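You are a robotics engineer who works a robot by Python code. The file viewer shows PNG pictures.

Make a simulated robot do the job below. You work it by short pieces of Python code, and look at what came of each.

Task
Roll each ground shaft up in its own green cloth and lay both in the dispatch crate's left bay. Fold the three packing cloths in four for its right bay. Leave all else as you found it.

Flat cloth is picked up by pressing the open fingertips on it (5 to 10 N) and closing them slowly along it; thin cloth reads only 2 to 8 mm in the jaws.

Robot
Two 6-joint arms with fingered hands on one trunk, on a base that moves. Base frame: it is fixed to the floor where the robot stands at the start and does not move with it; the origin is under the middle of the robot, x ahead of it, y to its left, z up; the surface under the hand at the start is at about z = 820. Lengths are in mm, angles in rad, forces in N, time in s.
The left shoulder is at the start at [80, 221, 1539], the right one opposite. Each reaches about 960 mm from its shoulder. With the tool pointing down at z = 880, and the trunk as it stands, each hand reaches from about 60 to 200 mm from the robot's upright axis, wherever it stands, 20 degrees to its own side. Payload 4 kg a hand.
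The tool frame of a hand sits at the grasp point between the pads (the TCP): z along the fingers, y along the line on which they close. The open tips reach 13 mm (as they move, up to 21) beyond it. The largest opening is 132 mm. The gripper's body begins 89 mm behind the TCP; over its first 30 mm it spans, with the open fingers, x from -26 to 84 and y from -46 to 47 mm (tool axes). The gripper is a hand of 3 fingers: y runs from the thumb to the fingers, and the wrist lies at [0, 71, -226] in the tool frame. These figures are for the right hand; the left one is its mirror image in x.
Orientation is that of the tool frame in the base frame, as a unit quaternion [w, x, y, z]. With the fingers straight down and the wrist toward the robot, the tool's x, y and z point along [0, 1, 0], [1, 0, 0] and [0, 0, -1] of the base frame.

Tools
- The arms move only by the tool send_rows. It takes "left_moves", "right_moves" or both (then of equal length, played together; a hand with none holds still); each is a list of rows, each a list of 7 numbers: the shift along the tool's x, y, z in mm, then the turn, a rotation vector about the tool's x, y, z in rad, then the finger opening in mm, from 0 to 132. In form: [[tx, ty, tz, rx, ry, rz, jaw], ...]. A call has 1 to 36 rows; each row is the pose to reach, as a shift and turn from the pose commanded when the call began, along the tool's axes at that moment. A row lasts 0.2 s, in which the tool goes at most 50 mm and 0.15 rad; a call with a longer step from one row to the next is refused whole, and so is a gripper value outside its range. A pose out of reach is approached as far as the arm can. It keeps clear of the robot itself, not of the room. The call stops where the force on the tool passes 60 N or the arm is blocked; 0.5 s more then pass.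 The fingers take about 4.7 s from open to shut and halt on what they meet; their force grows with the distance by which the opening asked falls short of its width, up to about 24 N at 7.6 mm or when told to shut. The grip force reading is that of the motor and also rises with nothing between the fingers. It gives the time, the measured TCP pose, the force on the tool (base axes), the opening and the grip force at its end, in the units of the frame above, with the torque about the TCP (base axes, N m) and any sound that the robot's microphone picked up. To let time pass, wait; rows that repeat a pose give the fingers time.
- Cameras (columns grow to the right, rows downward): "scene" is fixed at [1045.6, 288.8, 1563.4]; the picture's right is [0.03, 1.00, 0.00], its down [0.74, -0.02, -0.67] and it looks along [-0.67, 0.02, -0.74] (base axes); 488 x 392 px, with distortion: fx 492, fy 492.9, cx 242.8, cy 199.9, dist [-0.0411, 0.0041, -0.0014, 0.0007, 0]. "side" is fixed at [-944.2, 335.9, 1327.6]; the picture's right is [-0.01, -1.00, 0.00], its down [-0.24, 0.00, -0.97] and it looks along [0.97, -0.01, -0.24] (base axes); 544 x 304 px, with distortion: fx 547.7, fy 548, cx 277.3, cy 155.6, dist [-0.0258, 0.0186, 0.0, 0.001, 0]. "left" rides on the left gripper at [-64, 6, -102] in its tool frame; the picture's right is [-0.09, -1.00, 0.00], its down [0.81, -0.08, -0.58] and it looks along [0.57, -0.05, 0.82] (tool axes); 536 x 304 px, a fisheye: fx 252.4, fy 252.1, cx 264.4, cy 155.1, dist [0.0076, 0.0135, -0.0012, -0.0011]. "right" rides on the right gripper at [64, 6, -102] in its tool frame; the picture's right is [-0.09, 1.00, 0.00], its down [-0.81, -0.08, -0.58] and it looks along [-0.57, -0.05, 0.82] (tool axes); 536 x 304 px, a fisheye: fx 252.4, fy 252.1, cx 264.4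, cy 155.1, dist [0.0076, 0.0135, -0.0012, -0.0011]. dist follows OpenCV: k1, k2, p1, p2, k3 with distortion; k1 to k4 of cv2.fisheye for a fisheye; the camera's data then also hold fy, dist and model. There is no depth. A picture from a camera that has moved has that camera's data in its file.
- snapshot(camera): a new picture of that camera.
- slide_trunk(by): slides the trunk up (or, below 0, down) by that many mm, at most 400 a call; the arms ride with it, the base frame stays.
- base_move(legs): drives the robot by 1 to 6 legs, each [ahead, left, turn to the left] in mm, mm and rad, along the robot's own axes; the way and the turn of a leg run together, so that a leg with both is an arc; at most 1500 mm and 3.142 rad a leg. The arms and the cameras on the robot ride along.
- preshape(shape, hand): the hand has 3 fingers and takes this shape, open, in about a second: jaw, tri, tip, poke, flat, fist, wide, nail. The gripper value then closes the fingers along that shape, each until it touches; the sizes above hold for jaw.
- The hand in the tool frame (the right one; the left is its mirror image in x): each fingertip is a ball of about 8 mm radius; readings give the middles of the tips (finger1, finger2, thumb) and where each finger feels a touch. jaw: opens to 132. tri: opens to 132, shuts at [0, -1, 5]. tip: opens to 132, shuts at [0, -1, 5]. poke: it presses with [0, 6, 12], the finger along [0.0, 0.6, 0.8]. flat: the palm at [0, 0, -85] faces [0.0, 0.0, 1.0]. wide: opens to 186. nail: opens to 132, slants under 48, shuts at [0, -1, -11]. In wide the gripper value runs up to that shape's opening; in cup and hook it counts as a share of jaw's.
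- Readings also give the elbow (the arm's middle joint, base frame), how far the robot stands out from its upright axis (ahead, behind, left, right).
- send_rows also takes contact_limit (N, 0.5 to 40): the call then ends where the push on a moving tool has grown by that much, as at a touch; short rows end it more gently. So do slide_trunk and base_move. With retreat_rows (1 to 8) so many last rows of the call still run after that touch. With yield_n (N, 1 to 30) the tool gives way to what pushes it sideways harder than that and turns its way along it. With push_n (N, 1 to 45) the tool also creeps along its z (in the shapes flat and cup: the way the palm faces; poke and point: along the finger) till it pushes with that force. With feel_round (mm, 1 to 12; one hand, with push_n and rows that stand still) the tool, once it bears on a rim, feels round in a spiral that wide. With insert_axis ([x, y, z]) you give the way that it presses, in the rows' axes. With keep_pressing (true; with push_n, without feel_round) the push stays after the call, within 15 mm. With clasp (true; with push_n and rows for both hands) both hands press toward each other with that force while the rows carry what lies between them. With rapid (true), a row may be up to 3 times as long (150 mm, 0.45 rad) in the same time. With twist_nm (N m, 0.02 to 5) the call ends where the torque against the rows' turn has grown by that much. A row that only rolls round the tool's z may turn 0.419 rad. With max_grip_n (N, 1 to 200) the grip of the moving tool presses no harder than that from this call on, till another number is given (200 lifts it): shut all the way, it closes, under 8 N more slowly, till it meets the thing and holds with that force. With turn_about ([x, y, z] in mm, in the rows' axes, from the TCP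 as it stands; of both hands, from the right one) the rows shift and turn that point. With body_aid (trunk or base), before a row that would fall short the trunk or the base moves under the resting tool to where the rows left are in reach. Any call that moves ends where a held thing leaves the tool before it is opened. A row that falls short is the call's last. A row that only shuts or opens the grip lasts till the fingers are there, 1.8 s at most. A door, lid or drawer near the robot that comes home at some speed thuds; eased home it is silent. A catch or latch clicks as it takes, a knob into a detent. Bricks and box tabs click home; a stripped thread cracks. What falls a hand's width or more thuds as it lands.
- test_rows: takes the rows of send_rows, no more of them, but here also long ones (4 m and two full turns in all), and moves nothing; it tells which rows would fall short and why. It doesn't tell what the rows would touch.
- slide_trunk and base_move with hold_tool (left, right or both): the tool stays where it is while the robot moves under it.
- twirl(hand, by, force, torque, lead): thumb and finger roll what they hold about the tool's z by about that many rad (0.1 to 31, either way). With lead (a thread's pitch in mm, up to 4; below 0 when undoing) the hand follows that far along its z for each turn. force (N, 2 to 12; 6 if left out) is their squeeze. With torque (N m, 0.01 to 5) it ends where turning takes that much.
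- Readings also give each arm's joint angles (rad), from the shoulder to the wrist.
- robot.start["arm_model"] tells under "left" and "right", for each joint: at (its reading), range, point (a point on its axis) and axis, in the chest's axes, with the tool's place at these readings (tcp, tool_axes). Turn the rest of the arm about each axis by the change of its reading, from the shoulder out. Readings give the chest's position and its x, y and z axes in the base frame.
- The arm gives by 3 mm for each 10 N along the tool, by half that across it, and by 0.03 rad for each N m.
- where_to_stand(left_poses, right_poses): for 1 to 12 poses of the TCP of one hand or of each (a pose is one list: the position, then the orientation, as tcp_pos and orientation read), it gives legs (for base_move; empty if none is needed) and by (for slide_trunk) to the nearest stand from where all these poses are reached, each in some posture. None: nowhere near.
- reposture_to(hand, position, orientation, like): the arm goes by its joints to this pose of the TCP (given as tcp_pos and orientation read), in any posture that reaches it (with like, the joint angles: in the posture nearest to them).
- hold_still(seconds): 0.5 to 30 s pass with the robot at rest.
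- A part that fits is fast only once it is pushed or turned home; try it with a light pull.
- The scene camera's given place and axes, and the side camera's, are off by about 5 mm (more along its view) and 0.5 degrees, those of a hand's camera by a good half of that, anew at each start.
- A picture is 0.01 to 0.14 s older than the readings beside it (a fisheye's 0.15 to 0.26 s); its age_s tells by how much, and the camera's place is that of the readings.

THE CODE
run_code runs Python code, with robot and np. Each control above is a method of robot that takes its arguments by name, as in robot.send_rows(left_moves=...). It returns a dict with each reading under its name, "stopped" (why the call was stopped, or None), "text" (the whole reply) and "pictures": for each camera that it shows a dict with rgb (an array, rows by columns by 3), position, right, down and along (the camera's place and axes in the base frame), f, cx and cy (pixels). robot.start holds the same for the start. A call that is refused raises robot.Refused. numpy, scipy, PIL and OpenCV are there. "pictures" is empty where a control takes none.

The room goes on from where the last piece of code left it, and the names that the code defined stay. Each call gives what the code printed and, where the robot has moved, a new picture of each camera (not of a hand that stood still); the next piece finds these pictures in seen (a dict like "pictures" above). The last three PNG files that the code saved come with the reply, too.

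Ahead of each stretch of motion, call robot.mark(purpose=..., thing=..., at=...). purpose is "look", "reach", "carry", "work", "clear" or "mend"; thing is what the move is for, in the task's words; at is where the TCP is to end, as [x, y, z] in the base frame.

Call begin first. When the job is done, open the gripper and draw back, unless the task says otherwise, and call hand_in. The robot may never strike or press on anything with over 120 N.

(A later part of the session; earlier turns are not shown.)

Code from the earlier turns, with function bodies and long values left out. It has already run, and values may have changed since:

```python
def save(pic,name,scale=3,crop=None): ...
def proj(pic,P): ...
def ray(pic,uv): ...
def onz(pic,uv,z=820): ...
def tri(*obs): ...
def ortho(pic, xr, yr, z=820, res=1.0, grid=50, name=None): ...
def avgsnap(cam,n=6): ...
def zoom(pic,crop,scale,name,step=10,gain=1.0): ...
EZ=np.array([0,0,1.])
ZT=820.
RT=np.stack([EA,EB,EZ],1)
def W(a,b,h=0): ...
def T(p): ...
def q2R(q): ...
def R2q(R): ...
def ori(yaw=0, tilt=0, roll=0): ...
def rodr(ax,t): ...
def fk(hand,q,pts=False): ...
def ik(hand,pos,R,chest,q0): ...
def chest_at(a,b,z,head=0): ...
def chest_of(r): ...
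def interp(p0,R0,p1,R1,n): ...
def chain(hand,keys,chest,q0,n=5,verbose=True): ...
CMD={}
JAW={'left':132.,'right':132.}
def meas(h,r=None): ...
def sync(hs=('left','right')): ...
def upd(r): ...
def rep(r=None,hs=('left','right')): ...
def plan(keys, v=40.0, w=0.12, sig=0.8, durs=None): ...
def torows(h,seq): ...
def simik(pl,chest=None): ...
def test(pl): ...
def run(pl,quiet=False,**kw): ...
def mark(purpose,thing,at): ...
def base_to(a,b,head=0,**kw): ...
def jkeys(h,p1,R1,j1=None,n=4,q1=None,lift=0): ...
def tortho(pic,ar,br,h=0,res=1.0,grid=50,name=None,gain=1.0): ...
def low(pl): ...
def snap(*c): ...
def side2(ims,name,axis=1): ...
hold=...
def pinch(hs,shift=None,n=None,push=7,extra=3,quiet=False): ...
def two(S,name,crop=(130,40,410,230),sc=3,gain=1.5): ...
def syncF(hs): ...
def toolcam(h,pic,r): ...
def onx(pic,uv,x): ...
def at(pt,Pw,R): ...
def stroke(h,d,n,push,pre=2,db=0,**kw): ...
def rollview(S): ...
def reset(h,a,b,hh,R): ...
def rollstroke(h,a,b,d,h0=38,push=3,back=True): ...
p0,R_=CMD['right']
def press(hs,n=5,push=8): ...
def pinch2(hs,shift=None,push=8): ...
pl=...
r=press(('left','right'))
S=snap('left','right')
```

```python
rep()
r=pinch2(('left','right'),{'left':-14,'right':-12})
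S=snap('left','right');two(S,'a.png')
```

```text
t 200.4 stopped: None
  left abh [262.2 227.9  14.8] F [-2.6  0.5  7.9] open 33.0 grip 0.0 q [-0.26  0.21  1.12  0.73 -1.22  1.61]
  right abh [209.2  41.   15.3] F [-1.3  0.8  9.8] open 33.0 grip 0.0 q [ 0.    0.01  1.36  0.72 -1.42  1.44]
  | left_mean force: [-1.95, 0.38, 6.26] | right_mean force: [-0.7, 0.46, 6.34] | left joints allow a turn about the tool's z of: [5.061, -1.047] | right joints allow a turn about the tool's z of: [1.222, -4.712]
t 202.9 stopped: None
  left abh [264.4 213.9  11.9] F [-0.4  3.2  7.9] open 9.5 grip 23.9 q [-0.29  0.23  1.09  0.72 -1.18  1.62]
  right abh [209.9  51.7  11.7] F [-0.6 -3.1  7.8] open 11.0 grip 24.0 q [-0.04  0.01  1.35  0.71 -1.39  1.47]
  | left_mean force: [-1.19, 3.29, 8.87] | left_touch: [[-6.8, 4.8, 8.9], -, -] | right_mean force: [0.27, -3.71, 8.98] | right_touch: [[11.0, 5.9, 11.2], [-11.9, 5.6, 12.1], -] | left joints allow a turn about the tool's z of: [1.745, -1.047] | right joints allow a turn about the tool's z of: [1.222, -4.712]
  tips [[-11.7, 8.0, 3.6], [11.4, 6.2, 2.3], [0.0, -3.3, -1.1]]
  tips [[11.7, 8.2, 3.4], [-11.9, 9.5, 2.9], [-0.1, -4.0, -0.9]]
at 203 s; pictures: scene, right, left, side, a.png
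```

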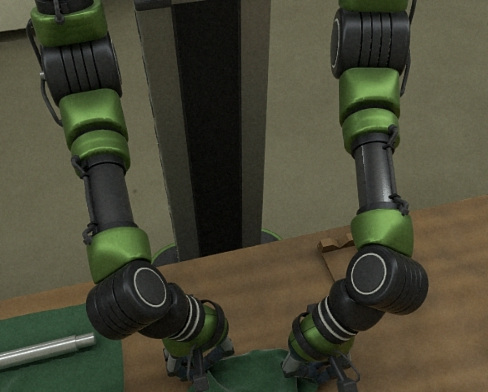

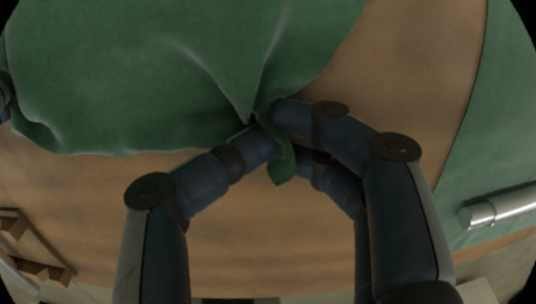

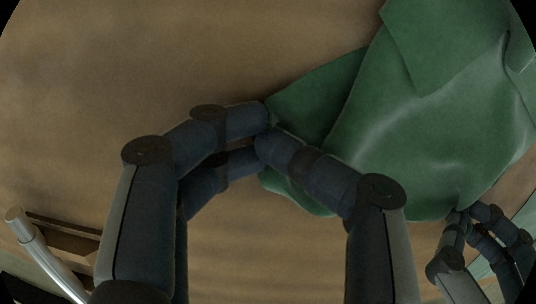

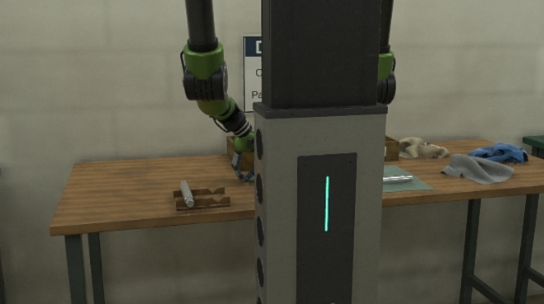

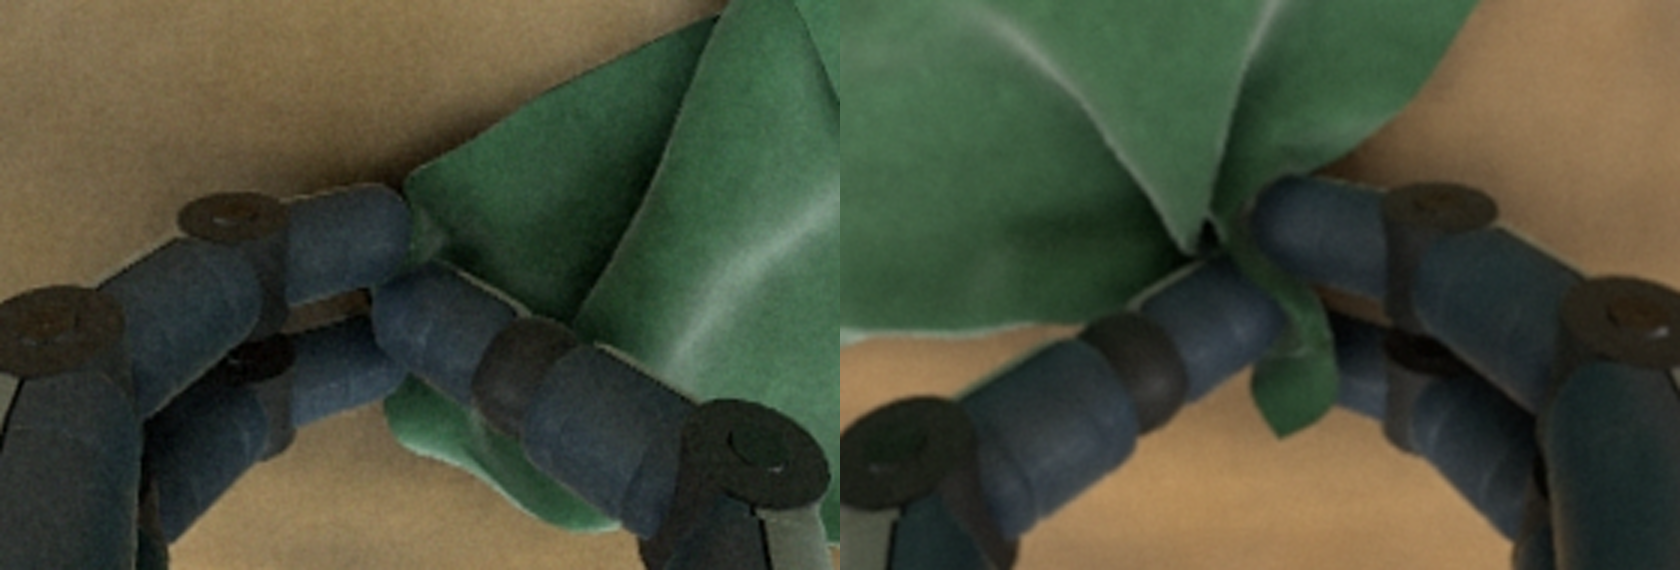

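```python
def oL(p=0,y=0): return ori(90+y,0,-p)
def oR(p=0,y=0): return ori(-90+y,0,p)
print((RT.T@oL(40)).round(2),(RT.T@oR(40)).round(2))
def both(pts,bc,half,jaw=None):
    # pts: (a,h,pitch[,half])
    L=[];Rr_=[]
    for p in pts:
        hf=p[3] if len(p)>3 else half
        L.append((W(p[0],bc+hf,p[1]),oL(p[2]),jaw));Rr_.append((W(p[0],bc-hf,p[1]),oR(p[2]),jaw))
    return {'left':L,'right':Rr_}
k=both([(255,110,15,95),(290,230,35,100),(325,340,50,103)],134,100)
k['left'].insert(0,(W(262,216,40),oL(0),None));k['right'].insert(0,(W(213,50,40),oR(0),None))
pl=plan(k,v=[12,28,32,32]);simik(pl);r=test(pl)
if 'short' not in r['text']:
    mark('mend','green cloth',pl['left'][-1][0]);r=run(pl)
S=snap('left','right','scene','side');two(S,'a.png',crop=(0,0,536,304),sc=1.6)
```

```text
[[-0.77  0.    0.64]
 [ 0.    1.   -0.  ]
 [-0.64  0.   -0.77]] [[ 0.77  0.    0.64]
 [ 0.   -1.    0.  ]
 [ 0.64  0.   -0.77]]
 ik left rows 16 worst 0.0 at 12 margin 0.41 dq 0.14 [-0.31 -0.05  2.15  0.49 -1.16  1.58]
 ik right rows 16 worst 0.0 at 6 margin 0.37 dq 0.09 [ 0.02 -0.09  2.2   0.74 -1.33  1.34]
every row is in reach
left fingertips at the last pose, as now bent (base frame): [[811.0, 447.0, 1166.0], [795.0, 442.0, 1148.0], [803.0, 434.0, 1159.0]]
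right fingertips at the last pose, as now bent (base frame): [[864.0, 227.0, 1166.0], [849.0, 223.0, 1148.0], [850.0, 236.0, 1159.0]]
t 210.9 stopped: None
  left abh [324.3 237.3 339. ] F [ 0.4 -3.3  1. ] open 7.8 grip 24.0 q [-0.31 -0.06  2.17  0.5  -1.16  1.58]
  right abh [325.2  29.7 340.1] F [-4.2  5.1 -3.6] open 8.8 grip 24.2 q [ 0.03 -0.1   2.22  0.75 -1.34  1.33]
  | left joints allow a turn about the tool's z of: [1.222, -1.047] | right joints allow a turn about the tool's z of: [1.222, -1.222]
at 211 s; pictures: scene, right, left, side, a.png
```

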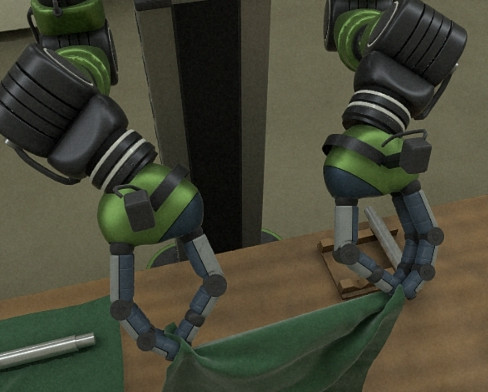

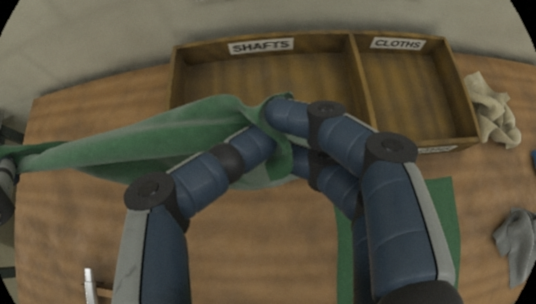

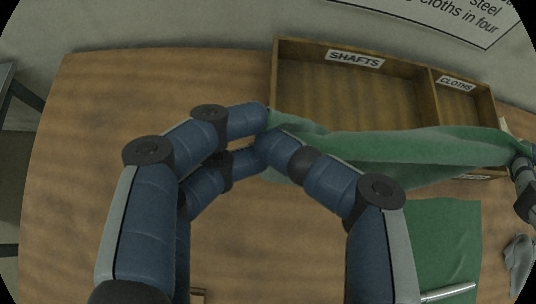

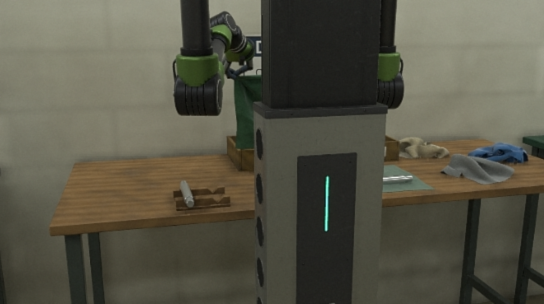

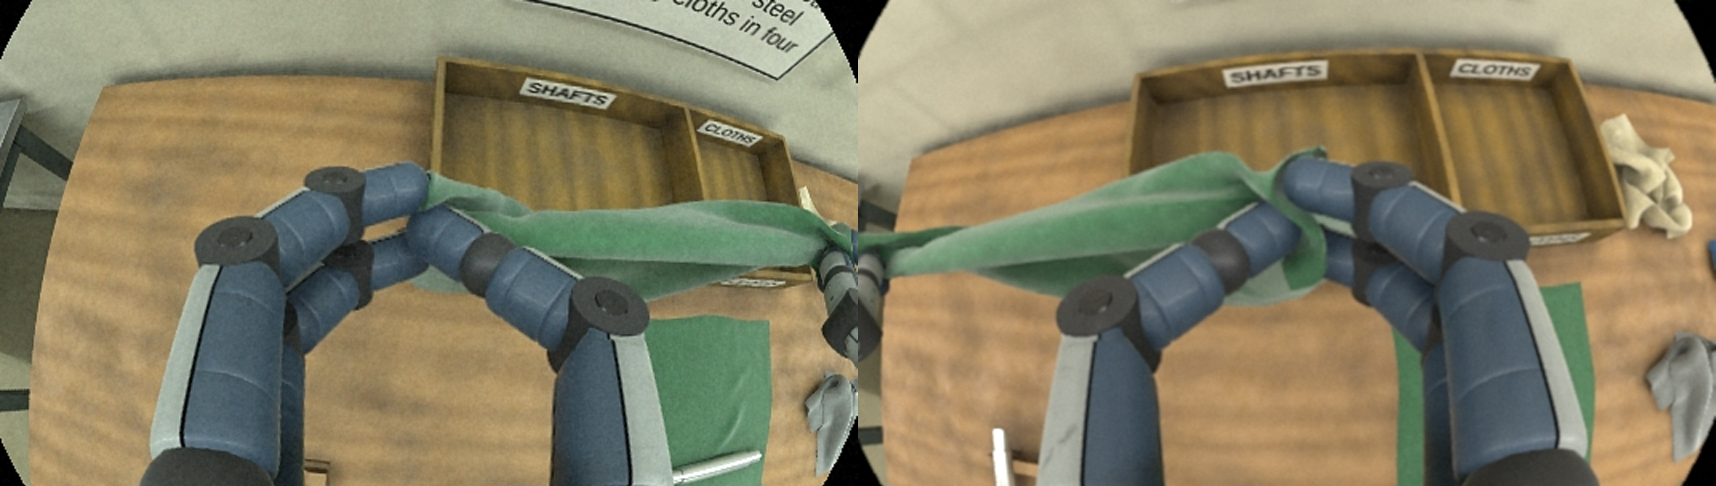

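```python
PH=S
tortho(S['right'],(330,700),(-700,300),h=80,res=.6,grid=20,gain=1.3,name='b.png')
pl=plan(both([(358,322,48),(350,290,46),(200,152,28),(85,42,8),(56,20,0)],134,101),v=[20,20,32,30,14]);simik(pl);r=test(pl)
if 'short' not in r['text']:
    mark('mend','green cloth',pl['left'][-1][0]);r=run(pl)
S=snap('left','right','scene','side')
tortho(S['scene'],(0,320),(-80,330),h=2,res=.4,grid=20,gain=1.4,name='a.png')
```

```text
ik left rows 21 worst 0.0 at 0 margin 0.42 dq 0.06 [-0.44 -0.33  1.69  0.7  -1.13  1.78]
 ik right rows 21 worst 0.0 at 20 margin 0.38 dq 0.06 [ 0.02 -0.38  1.74  0.71 -1.42  1.41]
every row is in reach
left fingertips at the last pose, as now bent (base frame): [[551.0, 382.0, 836.0], [528.0, 374.0, 836.0], [541.0, 370.0, 840.0]]
right fingertips at the last pose, as now bent (base frame): [[603.0, 170.0, 836.0], [579.0, 163.0, 836.0], [588.0, 178.0, 839.0]]
t 220.6 stopped: None
  left abh [ 54.4 236.4  19.2] F [-0.  -0.9 -0.1] open 6.8 grip 24.1 q [-0.44 -0.34  1.7   0.7  -1.13  1.79]
  right abh [55.2 32.4 18.8] F [-0.2  1.1  0. ] open 8.0 grip 24.2 q [ 0.04 -0.39  1.74  0.72 -1.43  1.39]
  | left joints allow a turn about the tool's z of: [1.571, -0.698] | right joints allow a turn about the tool's z of: [1.047, -1.222]
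at 221 s; pictures: scene, right, left, side, b.png, a.png
```

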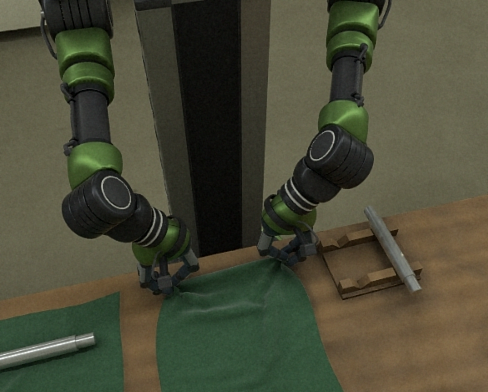

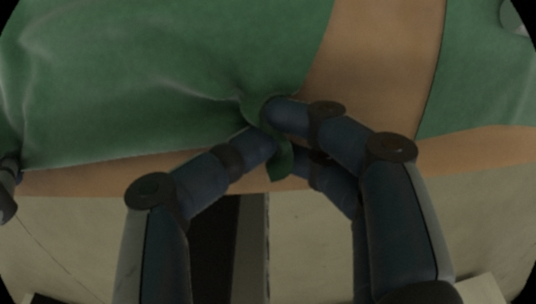

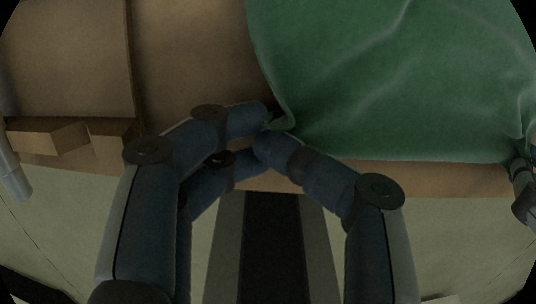

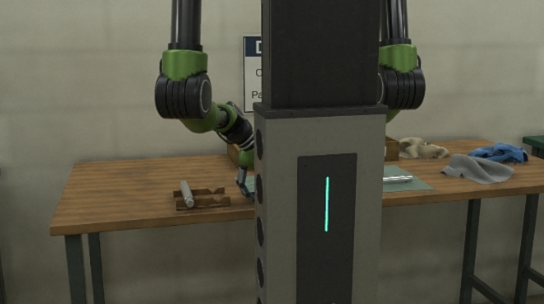

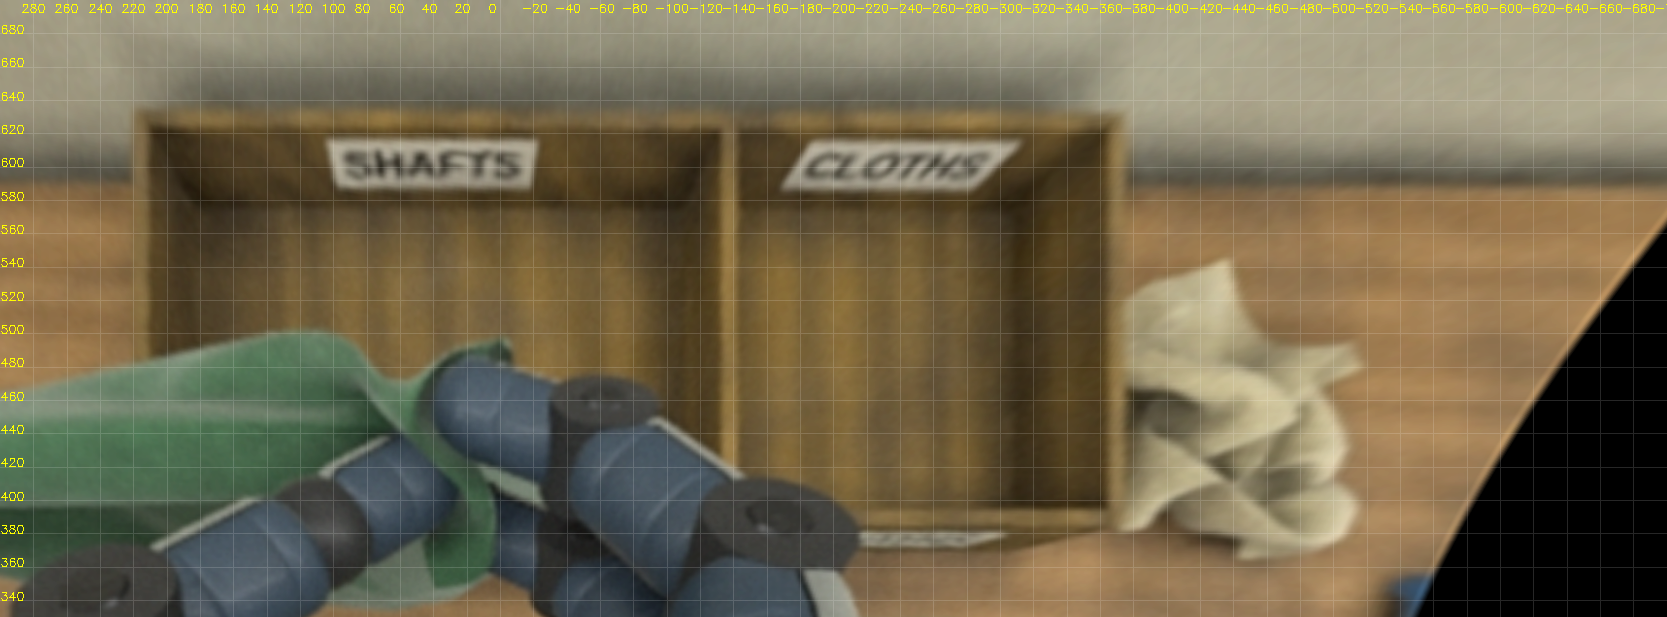

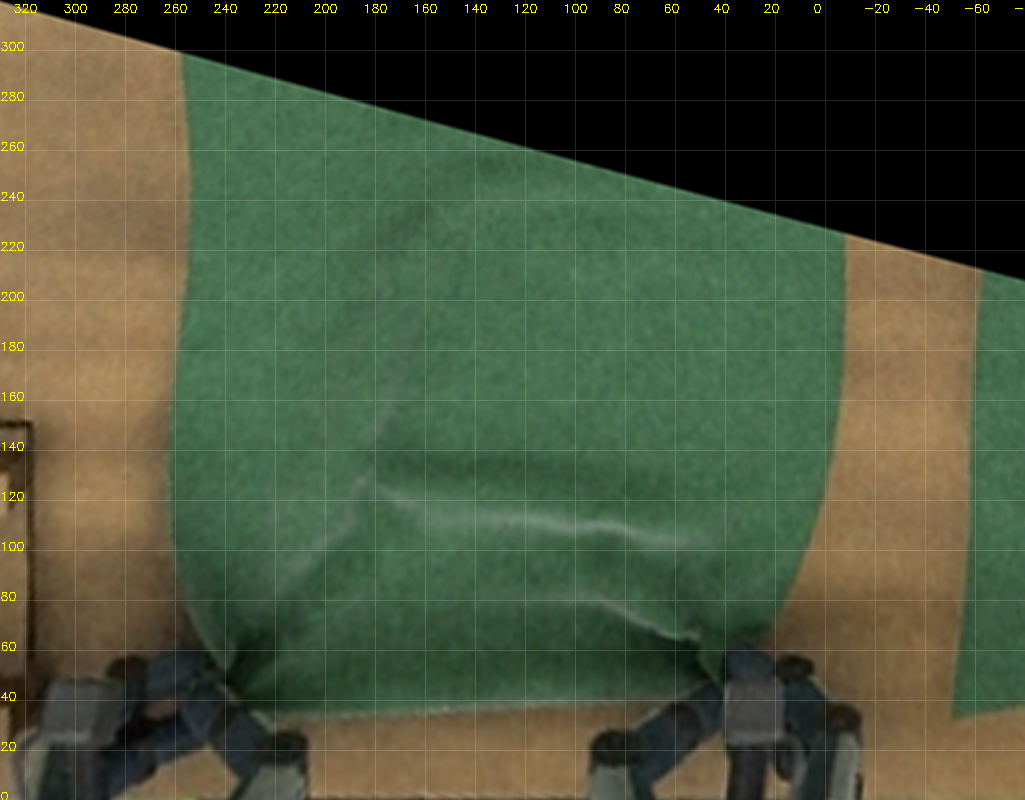

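```python
mark('clear','green cloth',W(60,-30,105))
pl=plan({'left':[(W(56,236,16.5),oL(),8),(W(55,252,16.5),oL(),36),(W(58,258,70),oL(),42),(W(85,400,92),oL(),46),(W(91,422,72),oL(),46),(W(91,421.5,35),oL(),42)],
         'right':[(W(56,32,16.5),oR(),8),(W(56,16,16.5),oR(),36),(W(60,10,60),oR(),40),(W(72,-25,95),oR(),42),(W(76,-35,100),oR(),42),(W(78,-40,105),oR(),42)]},v=[5,5,18,38,15,12],sig=.6)
simik(pl);r=test(pl)
if 'short' not in r['text']:
    n=[i for i,x in enumerate(pl['left']) if x[0][2]>ZT+60][0]+1
    r=run({h:pl[h][:n] for h in pl},quiet=True)
    mark('reach','second ground shaft',W(91,422,35));r=run({h:pl[h][n:] for h in pl})
S=snap('left','right','scene','side')
tortho(S['scene'],(0,320),(-80,330),h=2,res=.4,grid=20,gain=1.4,name='a.png')
```

```text
ik left rows 21 worst 0.0 at 14 margin 0.27 dq 0.15 [ 0.31 -0.27  1.69  0.66 -1.66  1.24]
 ik right rows 21 worst 0.0 at 16 margin 0.2 dq 0.05 [ 0.31 -0.34  1.95  0.68 -1.81  1.36]
every row is in reach
left fingertips at the last pose, as now bent (base frame): [[541.0, 572.0, 851.0], [519.0, 562.0, 852.0], [532.0, 559.0, 855.0]]
right fingertips at the last pose, as now bent (base frame): [[641.0, 103.0, 920.0], [618.0, 97.0, 920.0], [627.0, 112.0, 924.0]]
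t 226.5 stopped: None
  left abh [ 89.5 422.7  34. ] F [-0.3  0.7 -0.3] open 42.0 grip 0.0 q [ 0.32 -0.28  1.7   0.66 -1.66  1.23]
  right abh [ 77.9 -41.2 103.3] F [-0.   0.3 -0.3] open 40.8 grip 0.1 q [ 0.33 -0.34  1.95  0.68 -1.82  1.34]
  | left joints allow a turn about the tool's z of: [0.698, -1.571] | right joints allow a turn about the tool's z of: [0.349, -0.349]
at 227 s; pictures: scene, right, left, side, a.png
```

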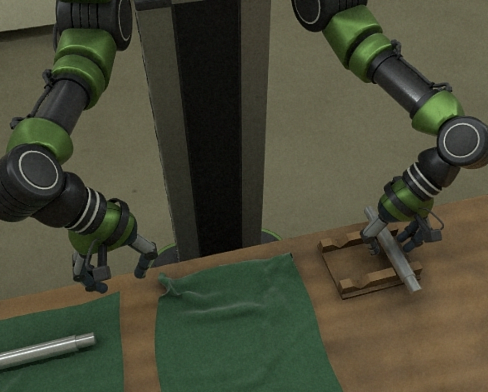

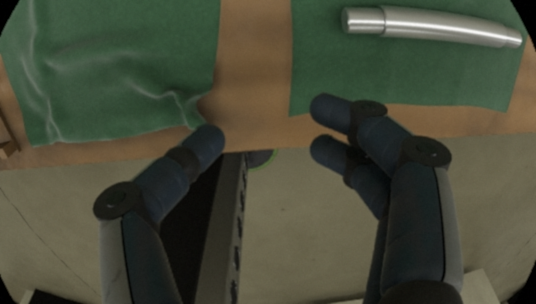

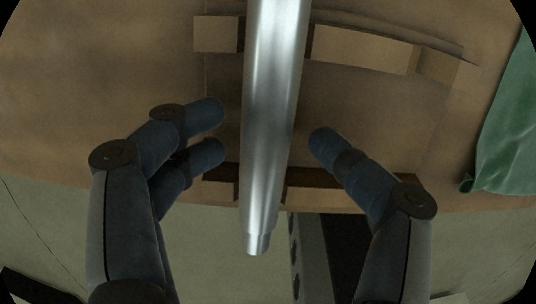

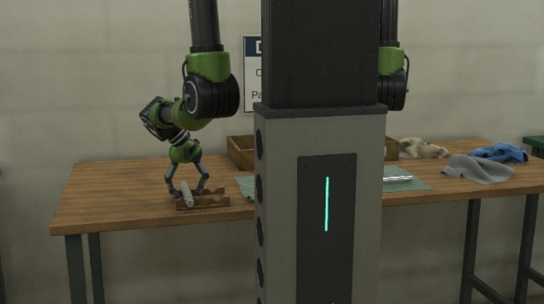

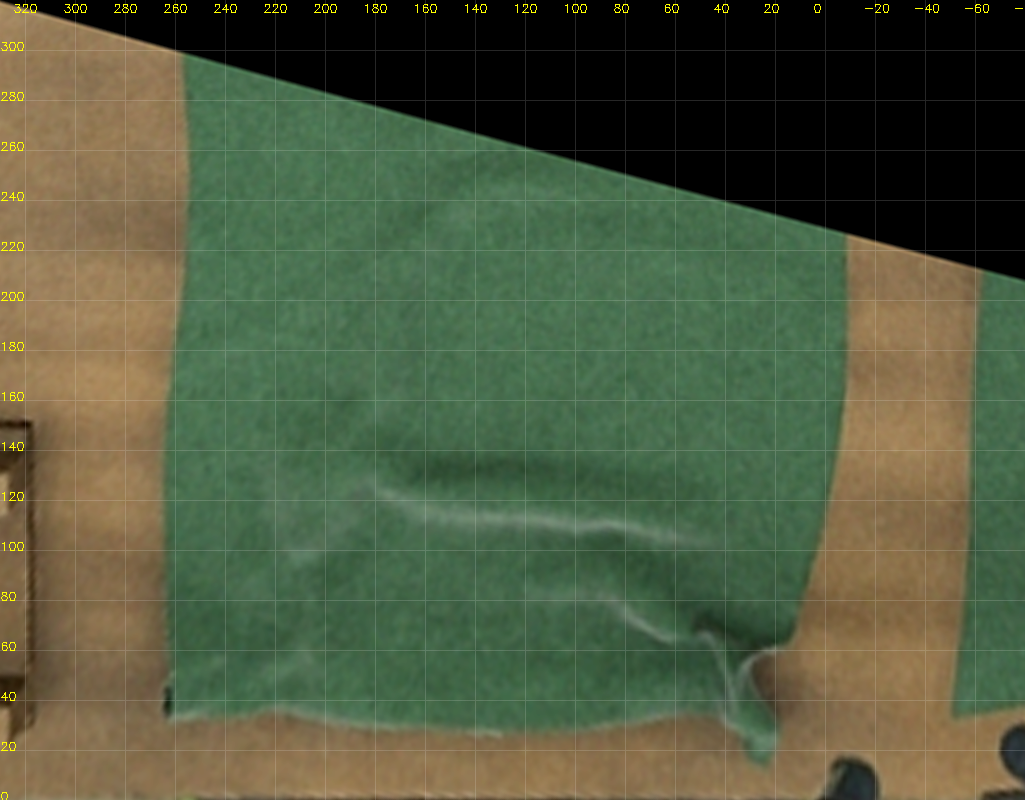

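```python
pl=plan({'left':[(None,None,8)]},sig=0);pl['left']+=pl['left'][-1:]*2
r=run(pl);print(r['left_fingertips'])
pl=plan({'left':[(W(91,421.5,82),ori(90)),(W(115,280,88),ori(50,3)),(W(119,128,58),ori(0,5)),(W(118,123,28),ori(0,3))]},v=[20,38,35,15])
simik(pl);r=test(pl)
if 'short' not in r['text']:
    mark('carry','second ground shaft',W(118,123,17));r=run(pl)
    r=run(plan({'left':[(W(118,123,12),ori(0,3))]},v=2.5,sig=0),contact_limit=5)
```

```text
t 229.1 stopped: None
  left abh [ 89.3 422.8  33.2] F [ 0.4 -0.4 -0.2] open 23.8 grip 24.0 q [ 0.32 -0.28  1.7   0.66 -1.66  1.23]
  | left_mean force: [-0.16, 0.1, -0.4] | left_touch: [[-12.1, 13.1, 3.5], [10.8, 12.9, 3.4], [-0.1, -11.9, 3.1]] | right_mean force: [-0.16, 0.39, -0.41] | left joints allow a turn about the tool's z of: [0.698, -1.571]
[[-11.9, 19.2, 4.2], [12.4, 17.1, 5.5], [-0.2, -17.6, 3.3]]
 ik left rows 20 worst 0.0 at 5 margin 0.06 dq 0.1 [-0.7   0.22  1.15  0.42 -1.87  0.72]
every row is in reach
left fingertips at the last pose, as now bent (base frame): [[649.0, 270.0, 844.0], [642.0, 293.0, 843.0], [611.0, 273.0, 843.0]]
t 234.3 stopped: None
  left abh [116.4 124.1  27.1] F [ 0.7  0.8 -6.6] open 23.8 grip 23.2 q [-0.7   0.2   1.18  0.42 -1.87  0.73]
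  | left_touch: [[-11.6, 12.4, 3.2], [11.3, 13.4, 4.7], [-0.4, -12.5, 2.6]] | left joints allow a turn about the tool's z of: [3.84, -2.094]
t 236.2 stopped: stopped in row 7 (left hand): the force on the tool changed by as much as was asked; the commanded pose now lies on the row's line, as far along as the tool got
  left abh [116.1 124.1  17.8] F [-0.   1.6 -3.9] open 23.8 grip 23.9 q [-0.7   0.21  1.14  0.42 -1.84  0.72]
  | left_touch: [[-12.1, 13.3, 3.9], [11.0, 12.5, 4.2], [0.2, -12.7, 2.3]] | left joints allow a turn about the tool's z of: [3.84, -2.094] | stopped in row 7 (left hand): the force on the tool changed by as much as was asked; the commanded pose now lies on the row's line, as far along as the tool got
at 236 s; pictures: scene, left, side
```

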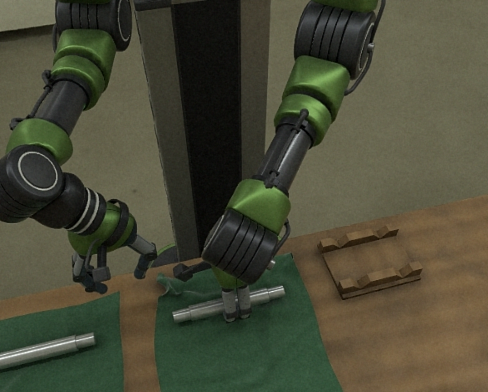

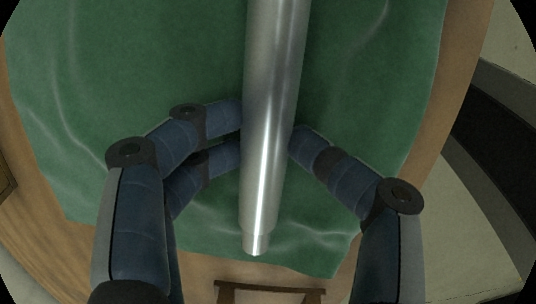

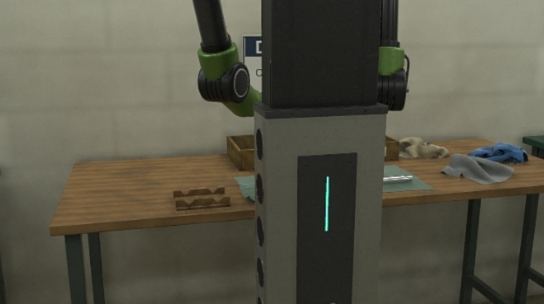

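```python
sync(['left']);p0,R_=CMD['left']
mark('clear','second ground shaft',W(116,125,64))
pl=plan({'left':[(p0-EZ*1.3,R_,17),(None,None,30),(None,None,42),(W(116,125,64),ori(3,6),42)]},v=[5,5,5,16],sig=.4)
r=run(pl,quiet=True)
mark('reach','green cloth',W(48,236,50))
pl=plan({'left':[(W(80,195,78),ori(50,3),38),(W(48,236,50),ori(90),34)],
         'right':[(W(74,-10,85),oR(),38),(W(56,26,50),oR(),34)]})
simik(pl);r=test(pl)
if 'short' not in r['text']: r=run(pl)
S=snap('left','right','scene')
side2([tortho(S['left'],(0,160),(150,330),res=.3,grid=10,gain=1.3,h=2),tortho(S['right'],(0,160),(-50,130),res=.3,grid=10,gain=1.3,h=2)],'a.png')
tortho(S['scene'],(0,200),(-80,330),h=14,res=.4,grid=20,gain=1.4,name='b.png')
```

```text
ik left rows 16 worst 0.0 at 15 margin 0.08 dq 0.09 [-0.45 -0.37  1.81  0.68 -1.19  1.84]
 ik right rows 16 worst 0.0 at 0 margin 0.2 dq 0.03 [ 0.05 -0.41  1.84  0.7  -1.5   1.44]
every row is in reach
left fingertips at the last pose, as now bent (base frame): [[540.0, 402.0, 865.0], [517.0, 396.0, 864.0], [542.0, 341.0, 866.0]]
right fingertips at the last pose, as now bent (base frame): [[609.0, 142.0, 863.0], [586.0, 137.0, 863.0], [584.0, 196.0, 865.0]]
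t 242.9 stopped: None
  left abh [ 48.7 237.3  50.4] F [-0.4 -0.1 -0.3] open 35.0 grip 0.1 q [-0.45 -0.37  1.82  0.67 -1.19  1.84]
  right abh [55.7 25.5 48.8] F [-0.1 -0.2 -0.2] open 34.0 grip 0.1 q [ 0.07 -0.41  1.84  0.71 -1.51  1.42]
  | left joints allow a turn about the tool's z of: [1.396, -0.698] | right joints allow a turn about the tool's z of: [1.222, -0.873]
at 243 s; pictures: scene, right, left, side, a.png, b.png
```

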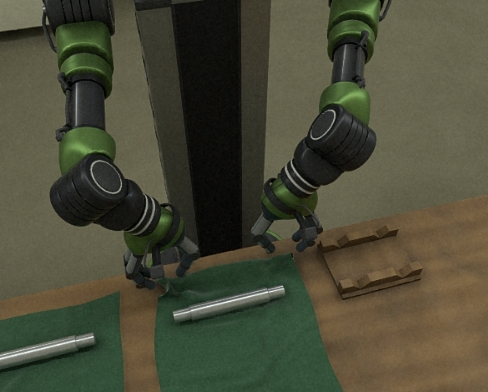

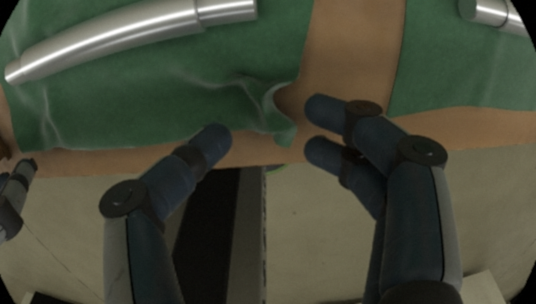

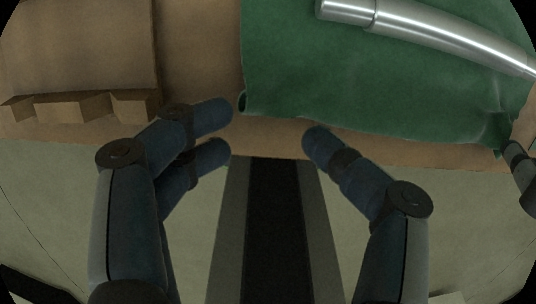

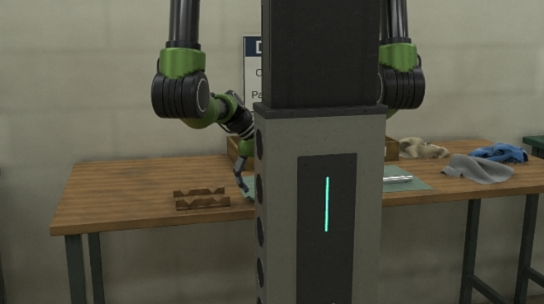

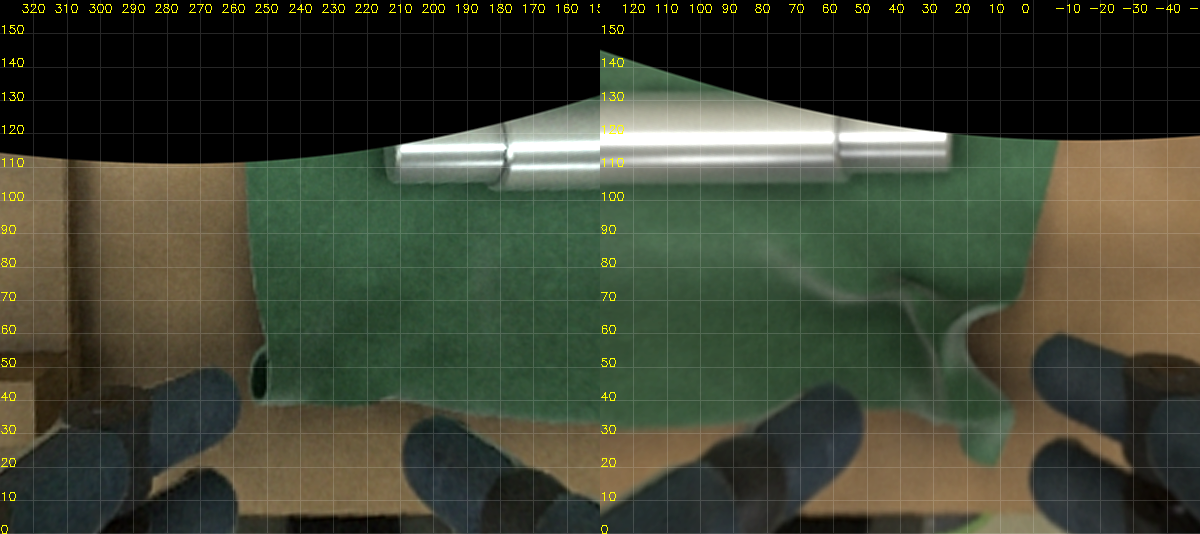

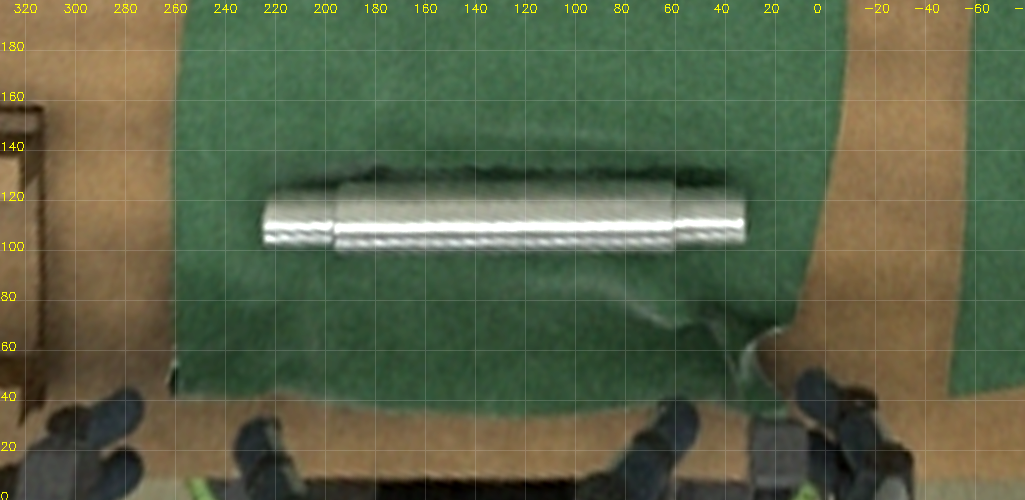

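```python
pl=plan({'left':[(W(51,233,19),oL(),32)],'right':[(W(52,27,19),oR(),32)]},v=9);r=test(pl)
if 'short' not in r['text']:
    r=run(pl,quiet=True);r=press(('left','right'))
    mark('work','green cloth',W(51,220,14))
    r=pinch2(('left','right'),{'left':-13,'right':-6})
S=snap('left','right');two(S,'a.png')
```

```text
every row is in reach
left fingertips at the last pose, as now bent (base frame): [[545.0, 395.0, 834.0], [522.0, 390.0, 834.0], [545.0, 343.0, 835.0]]
right fingertips at the last pose, as now bent (base frame): [[604.0, 145.0, 833.0], [581.0, 140.0, 833.0], [580.0, 193.0, 834.0]]
t 248.6 stopped: None
  left abh [ 51.3 221.4  11. ] F [0.1 4.3 8.4] open 7.0 grip 23.8 q [-0.51 -0.32  1.66  0.69 -1.07  1.82]
  right abh [51.9 32.  11.5] F [-0.9 -2.9  8. ] open 10.5 grip 24.2 q [ 0.04 -0.39  1.71  0.72 -1.41  1.38]
  | left_mean force: [-1.25, 4.22, 8.55] | left_touch: [[-9.7, 5.4, 10.6], -, -] | right_mean force: [-0.18, -3.04, 7.85] | right_touch: [[10.5, 3.5, 10.8], [-13.0, 5.6, 10.6], -] | left joints allow a turn about the tool's z of: [1.745, -0.698] | right joints allow a turn about the tool's z of: [1.047, -1.396]
  tips [[-11.7, 8.0, 2.1], [11.7, 3.0, 2.2], [0.3, -2.3, -0.9]]
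  tips [[11.5, 7.6, 2.0], [-11.9, 8.1, 1.7], [0.2, -4.3, -0.5]]
at 249 s; pictures: scene, right, left, side, a.png
```

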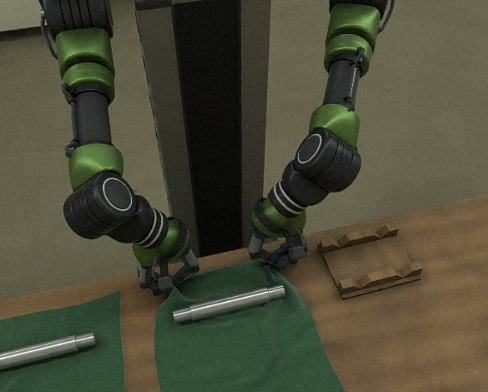

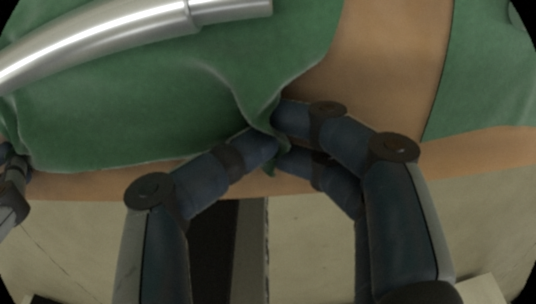

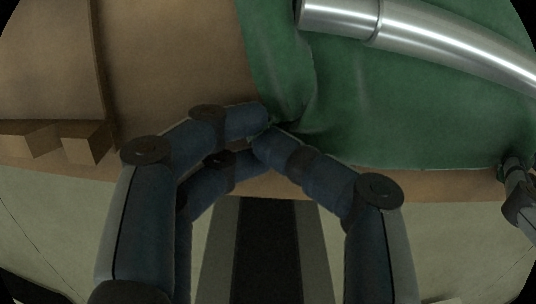

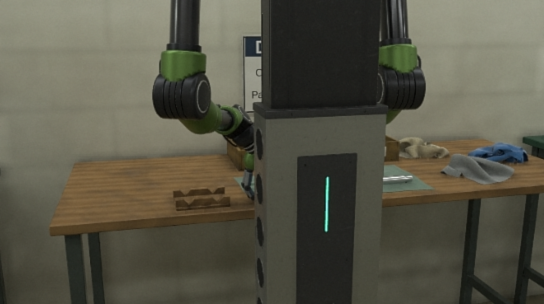

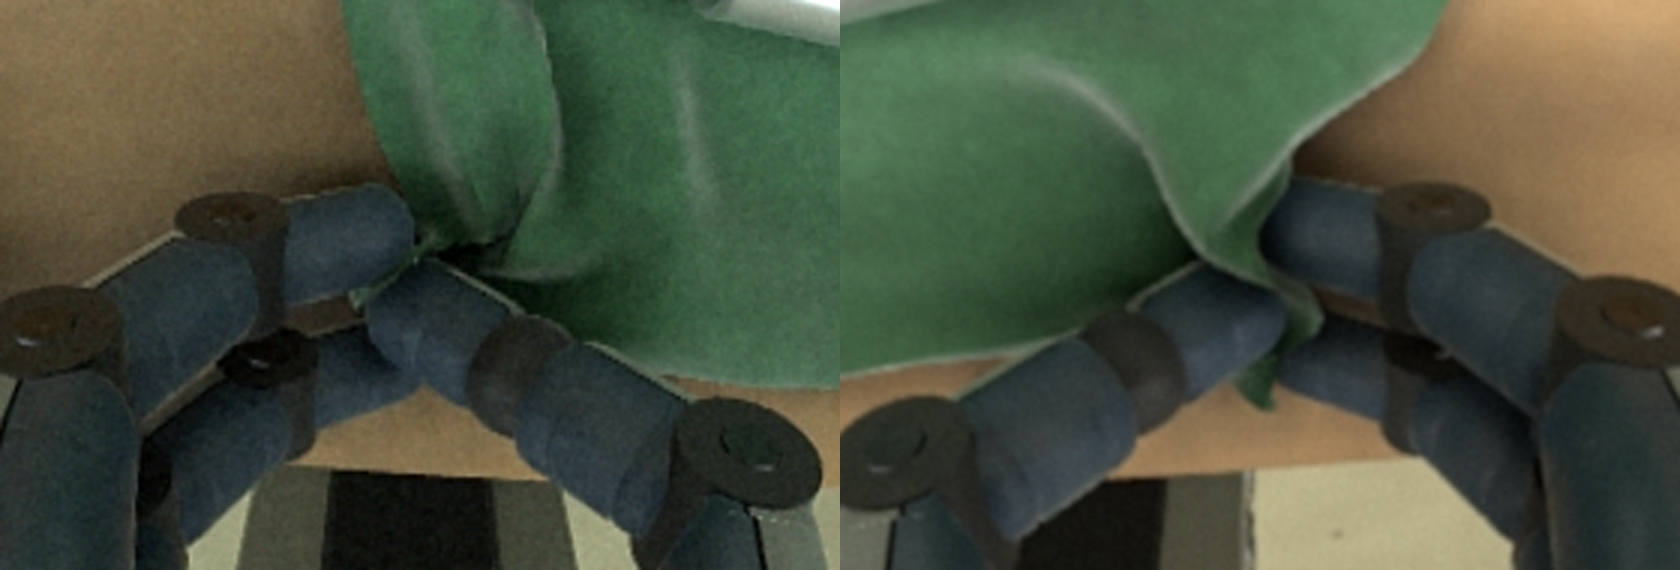

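```python
def flap(a0,bc,h0,h1):
    pts=[(-59,30),(-42,50),(-22,61),(-6,64),(14,55),(28,40),(34,30),(35,23)]
    hs=np.interp(range(8),[0,3,7],[h0,h1-2,h1])
    return plan(both([(a0+p[0],p[1],0,hs[i]) for i,p in enumerate(pts)],bc,0),v=10,sig=.6)
pl=flap(116,125,96,106);r=test(pl)
if 'short' not in r['text']:
    mark('work','green cloth',pl['left'][-1][0]);r=run(pl)
S=snap('left','right','scene');two(S,'a.png',crop=(60,0,476,260),sc=2);zoom(S['scene'],(130,220,350,392),6,'b.png',gain=1.5,step=20)
```

```text
every row is in reach
left fingertips at the last pose, as now bent (base frame): [[646.0, 400.0, 839.0], [624.0, 389.0, 839.0], [637.0, 387.0, 842.0]]
right fingertips at the last pose, as now bent (base frame): [[698.0, 179.0, 839.0], [675.0, 172.0, 839.0], [684.0, 187.0, 842.0]]
t 252.4 stopped: None
  left abh [152.2 230.5  21.9] F [ 0.4 -3.4  0.4] open 3.8 grip 23.3 q [-0.33 -0.1   1.5   0.71 -1.23  1.72]
  right abh [153.   19.8  24.1] F [2.4 3.4 6.4] open 7.2 grip 23.3 q [ 0.06 -0.15  1.56  0.7  -1.49  1.42]
  | left joints allow a turn about the tool's z of: [1.571, -0.873] | right joints allow a turn about the tool's z of: [1.222, -1.047]
at 253 s; pictures: scene, right, left, side, a.png, b.png
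```

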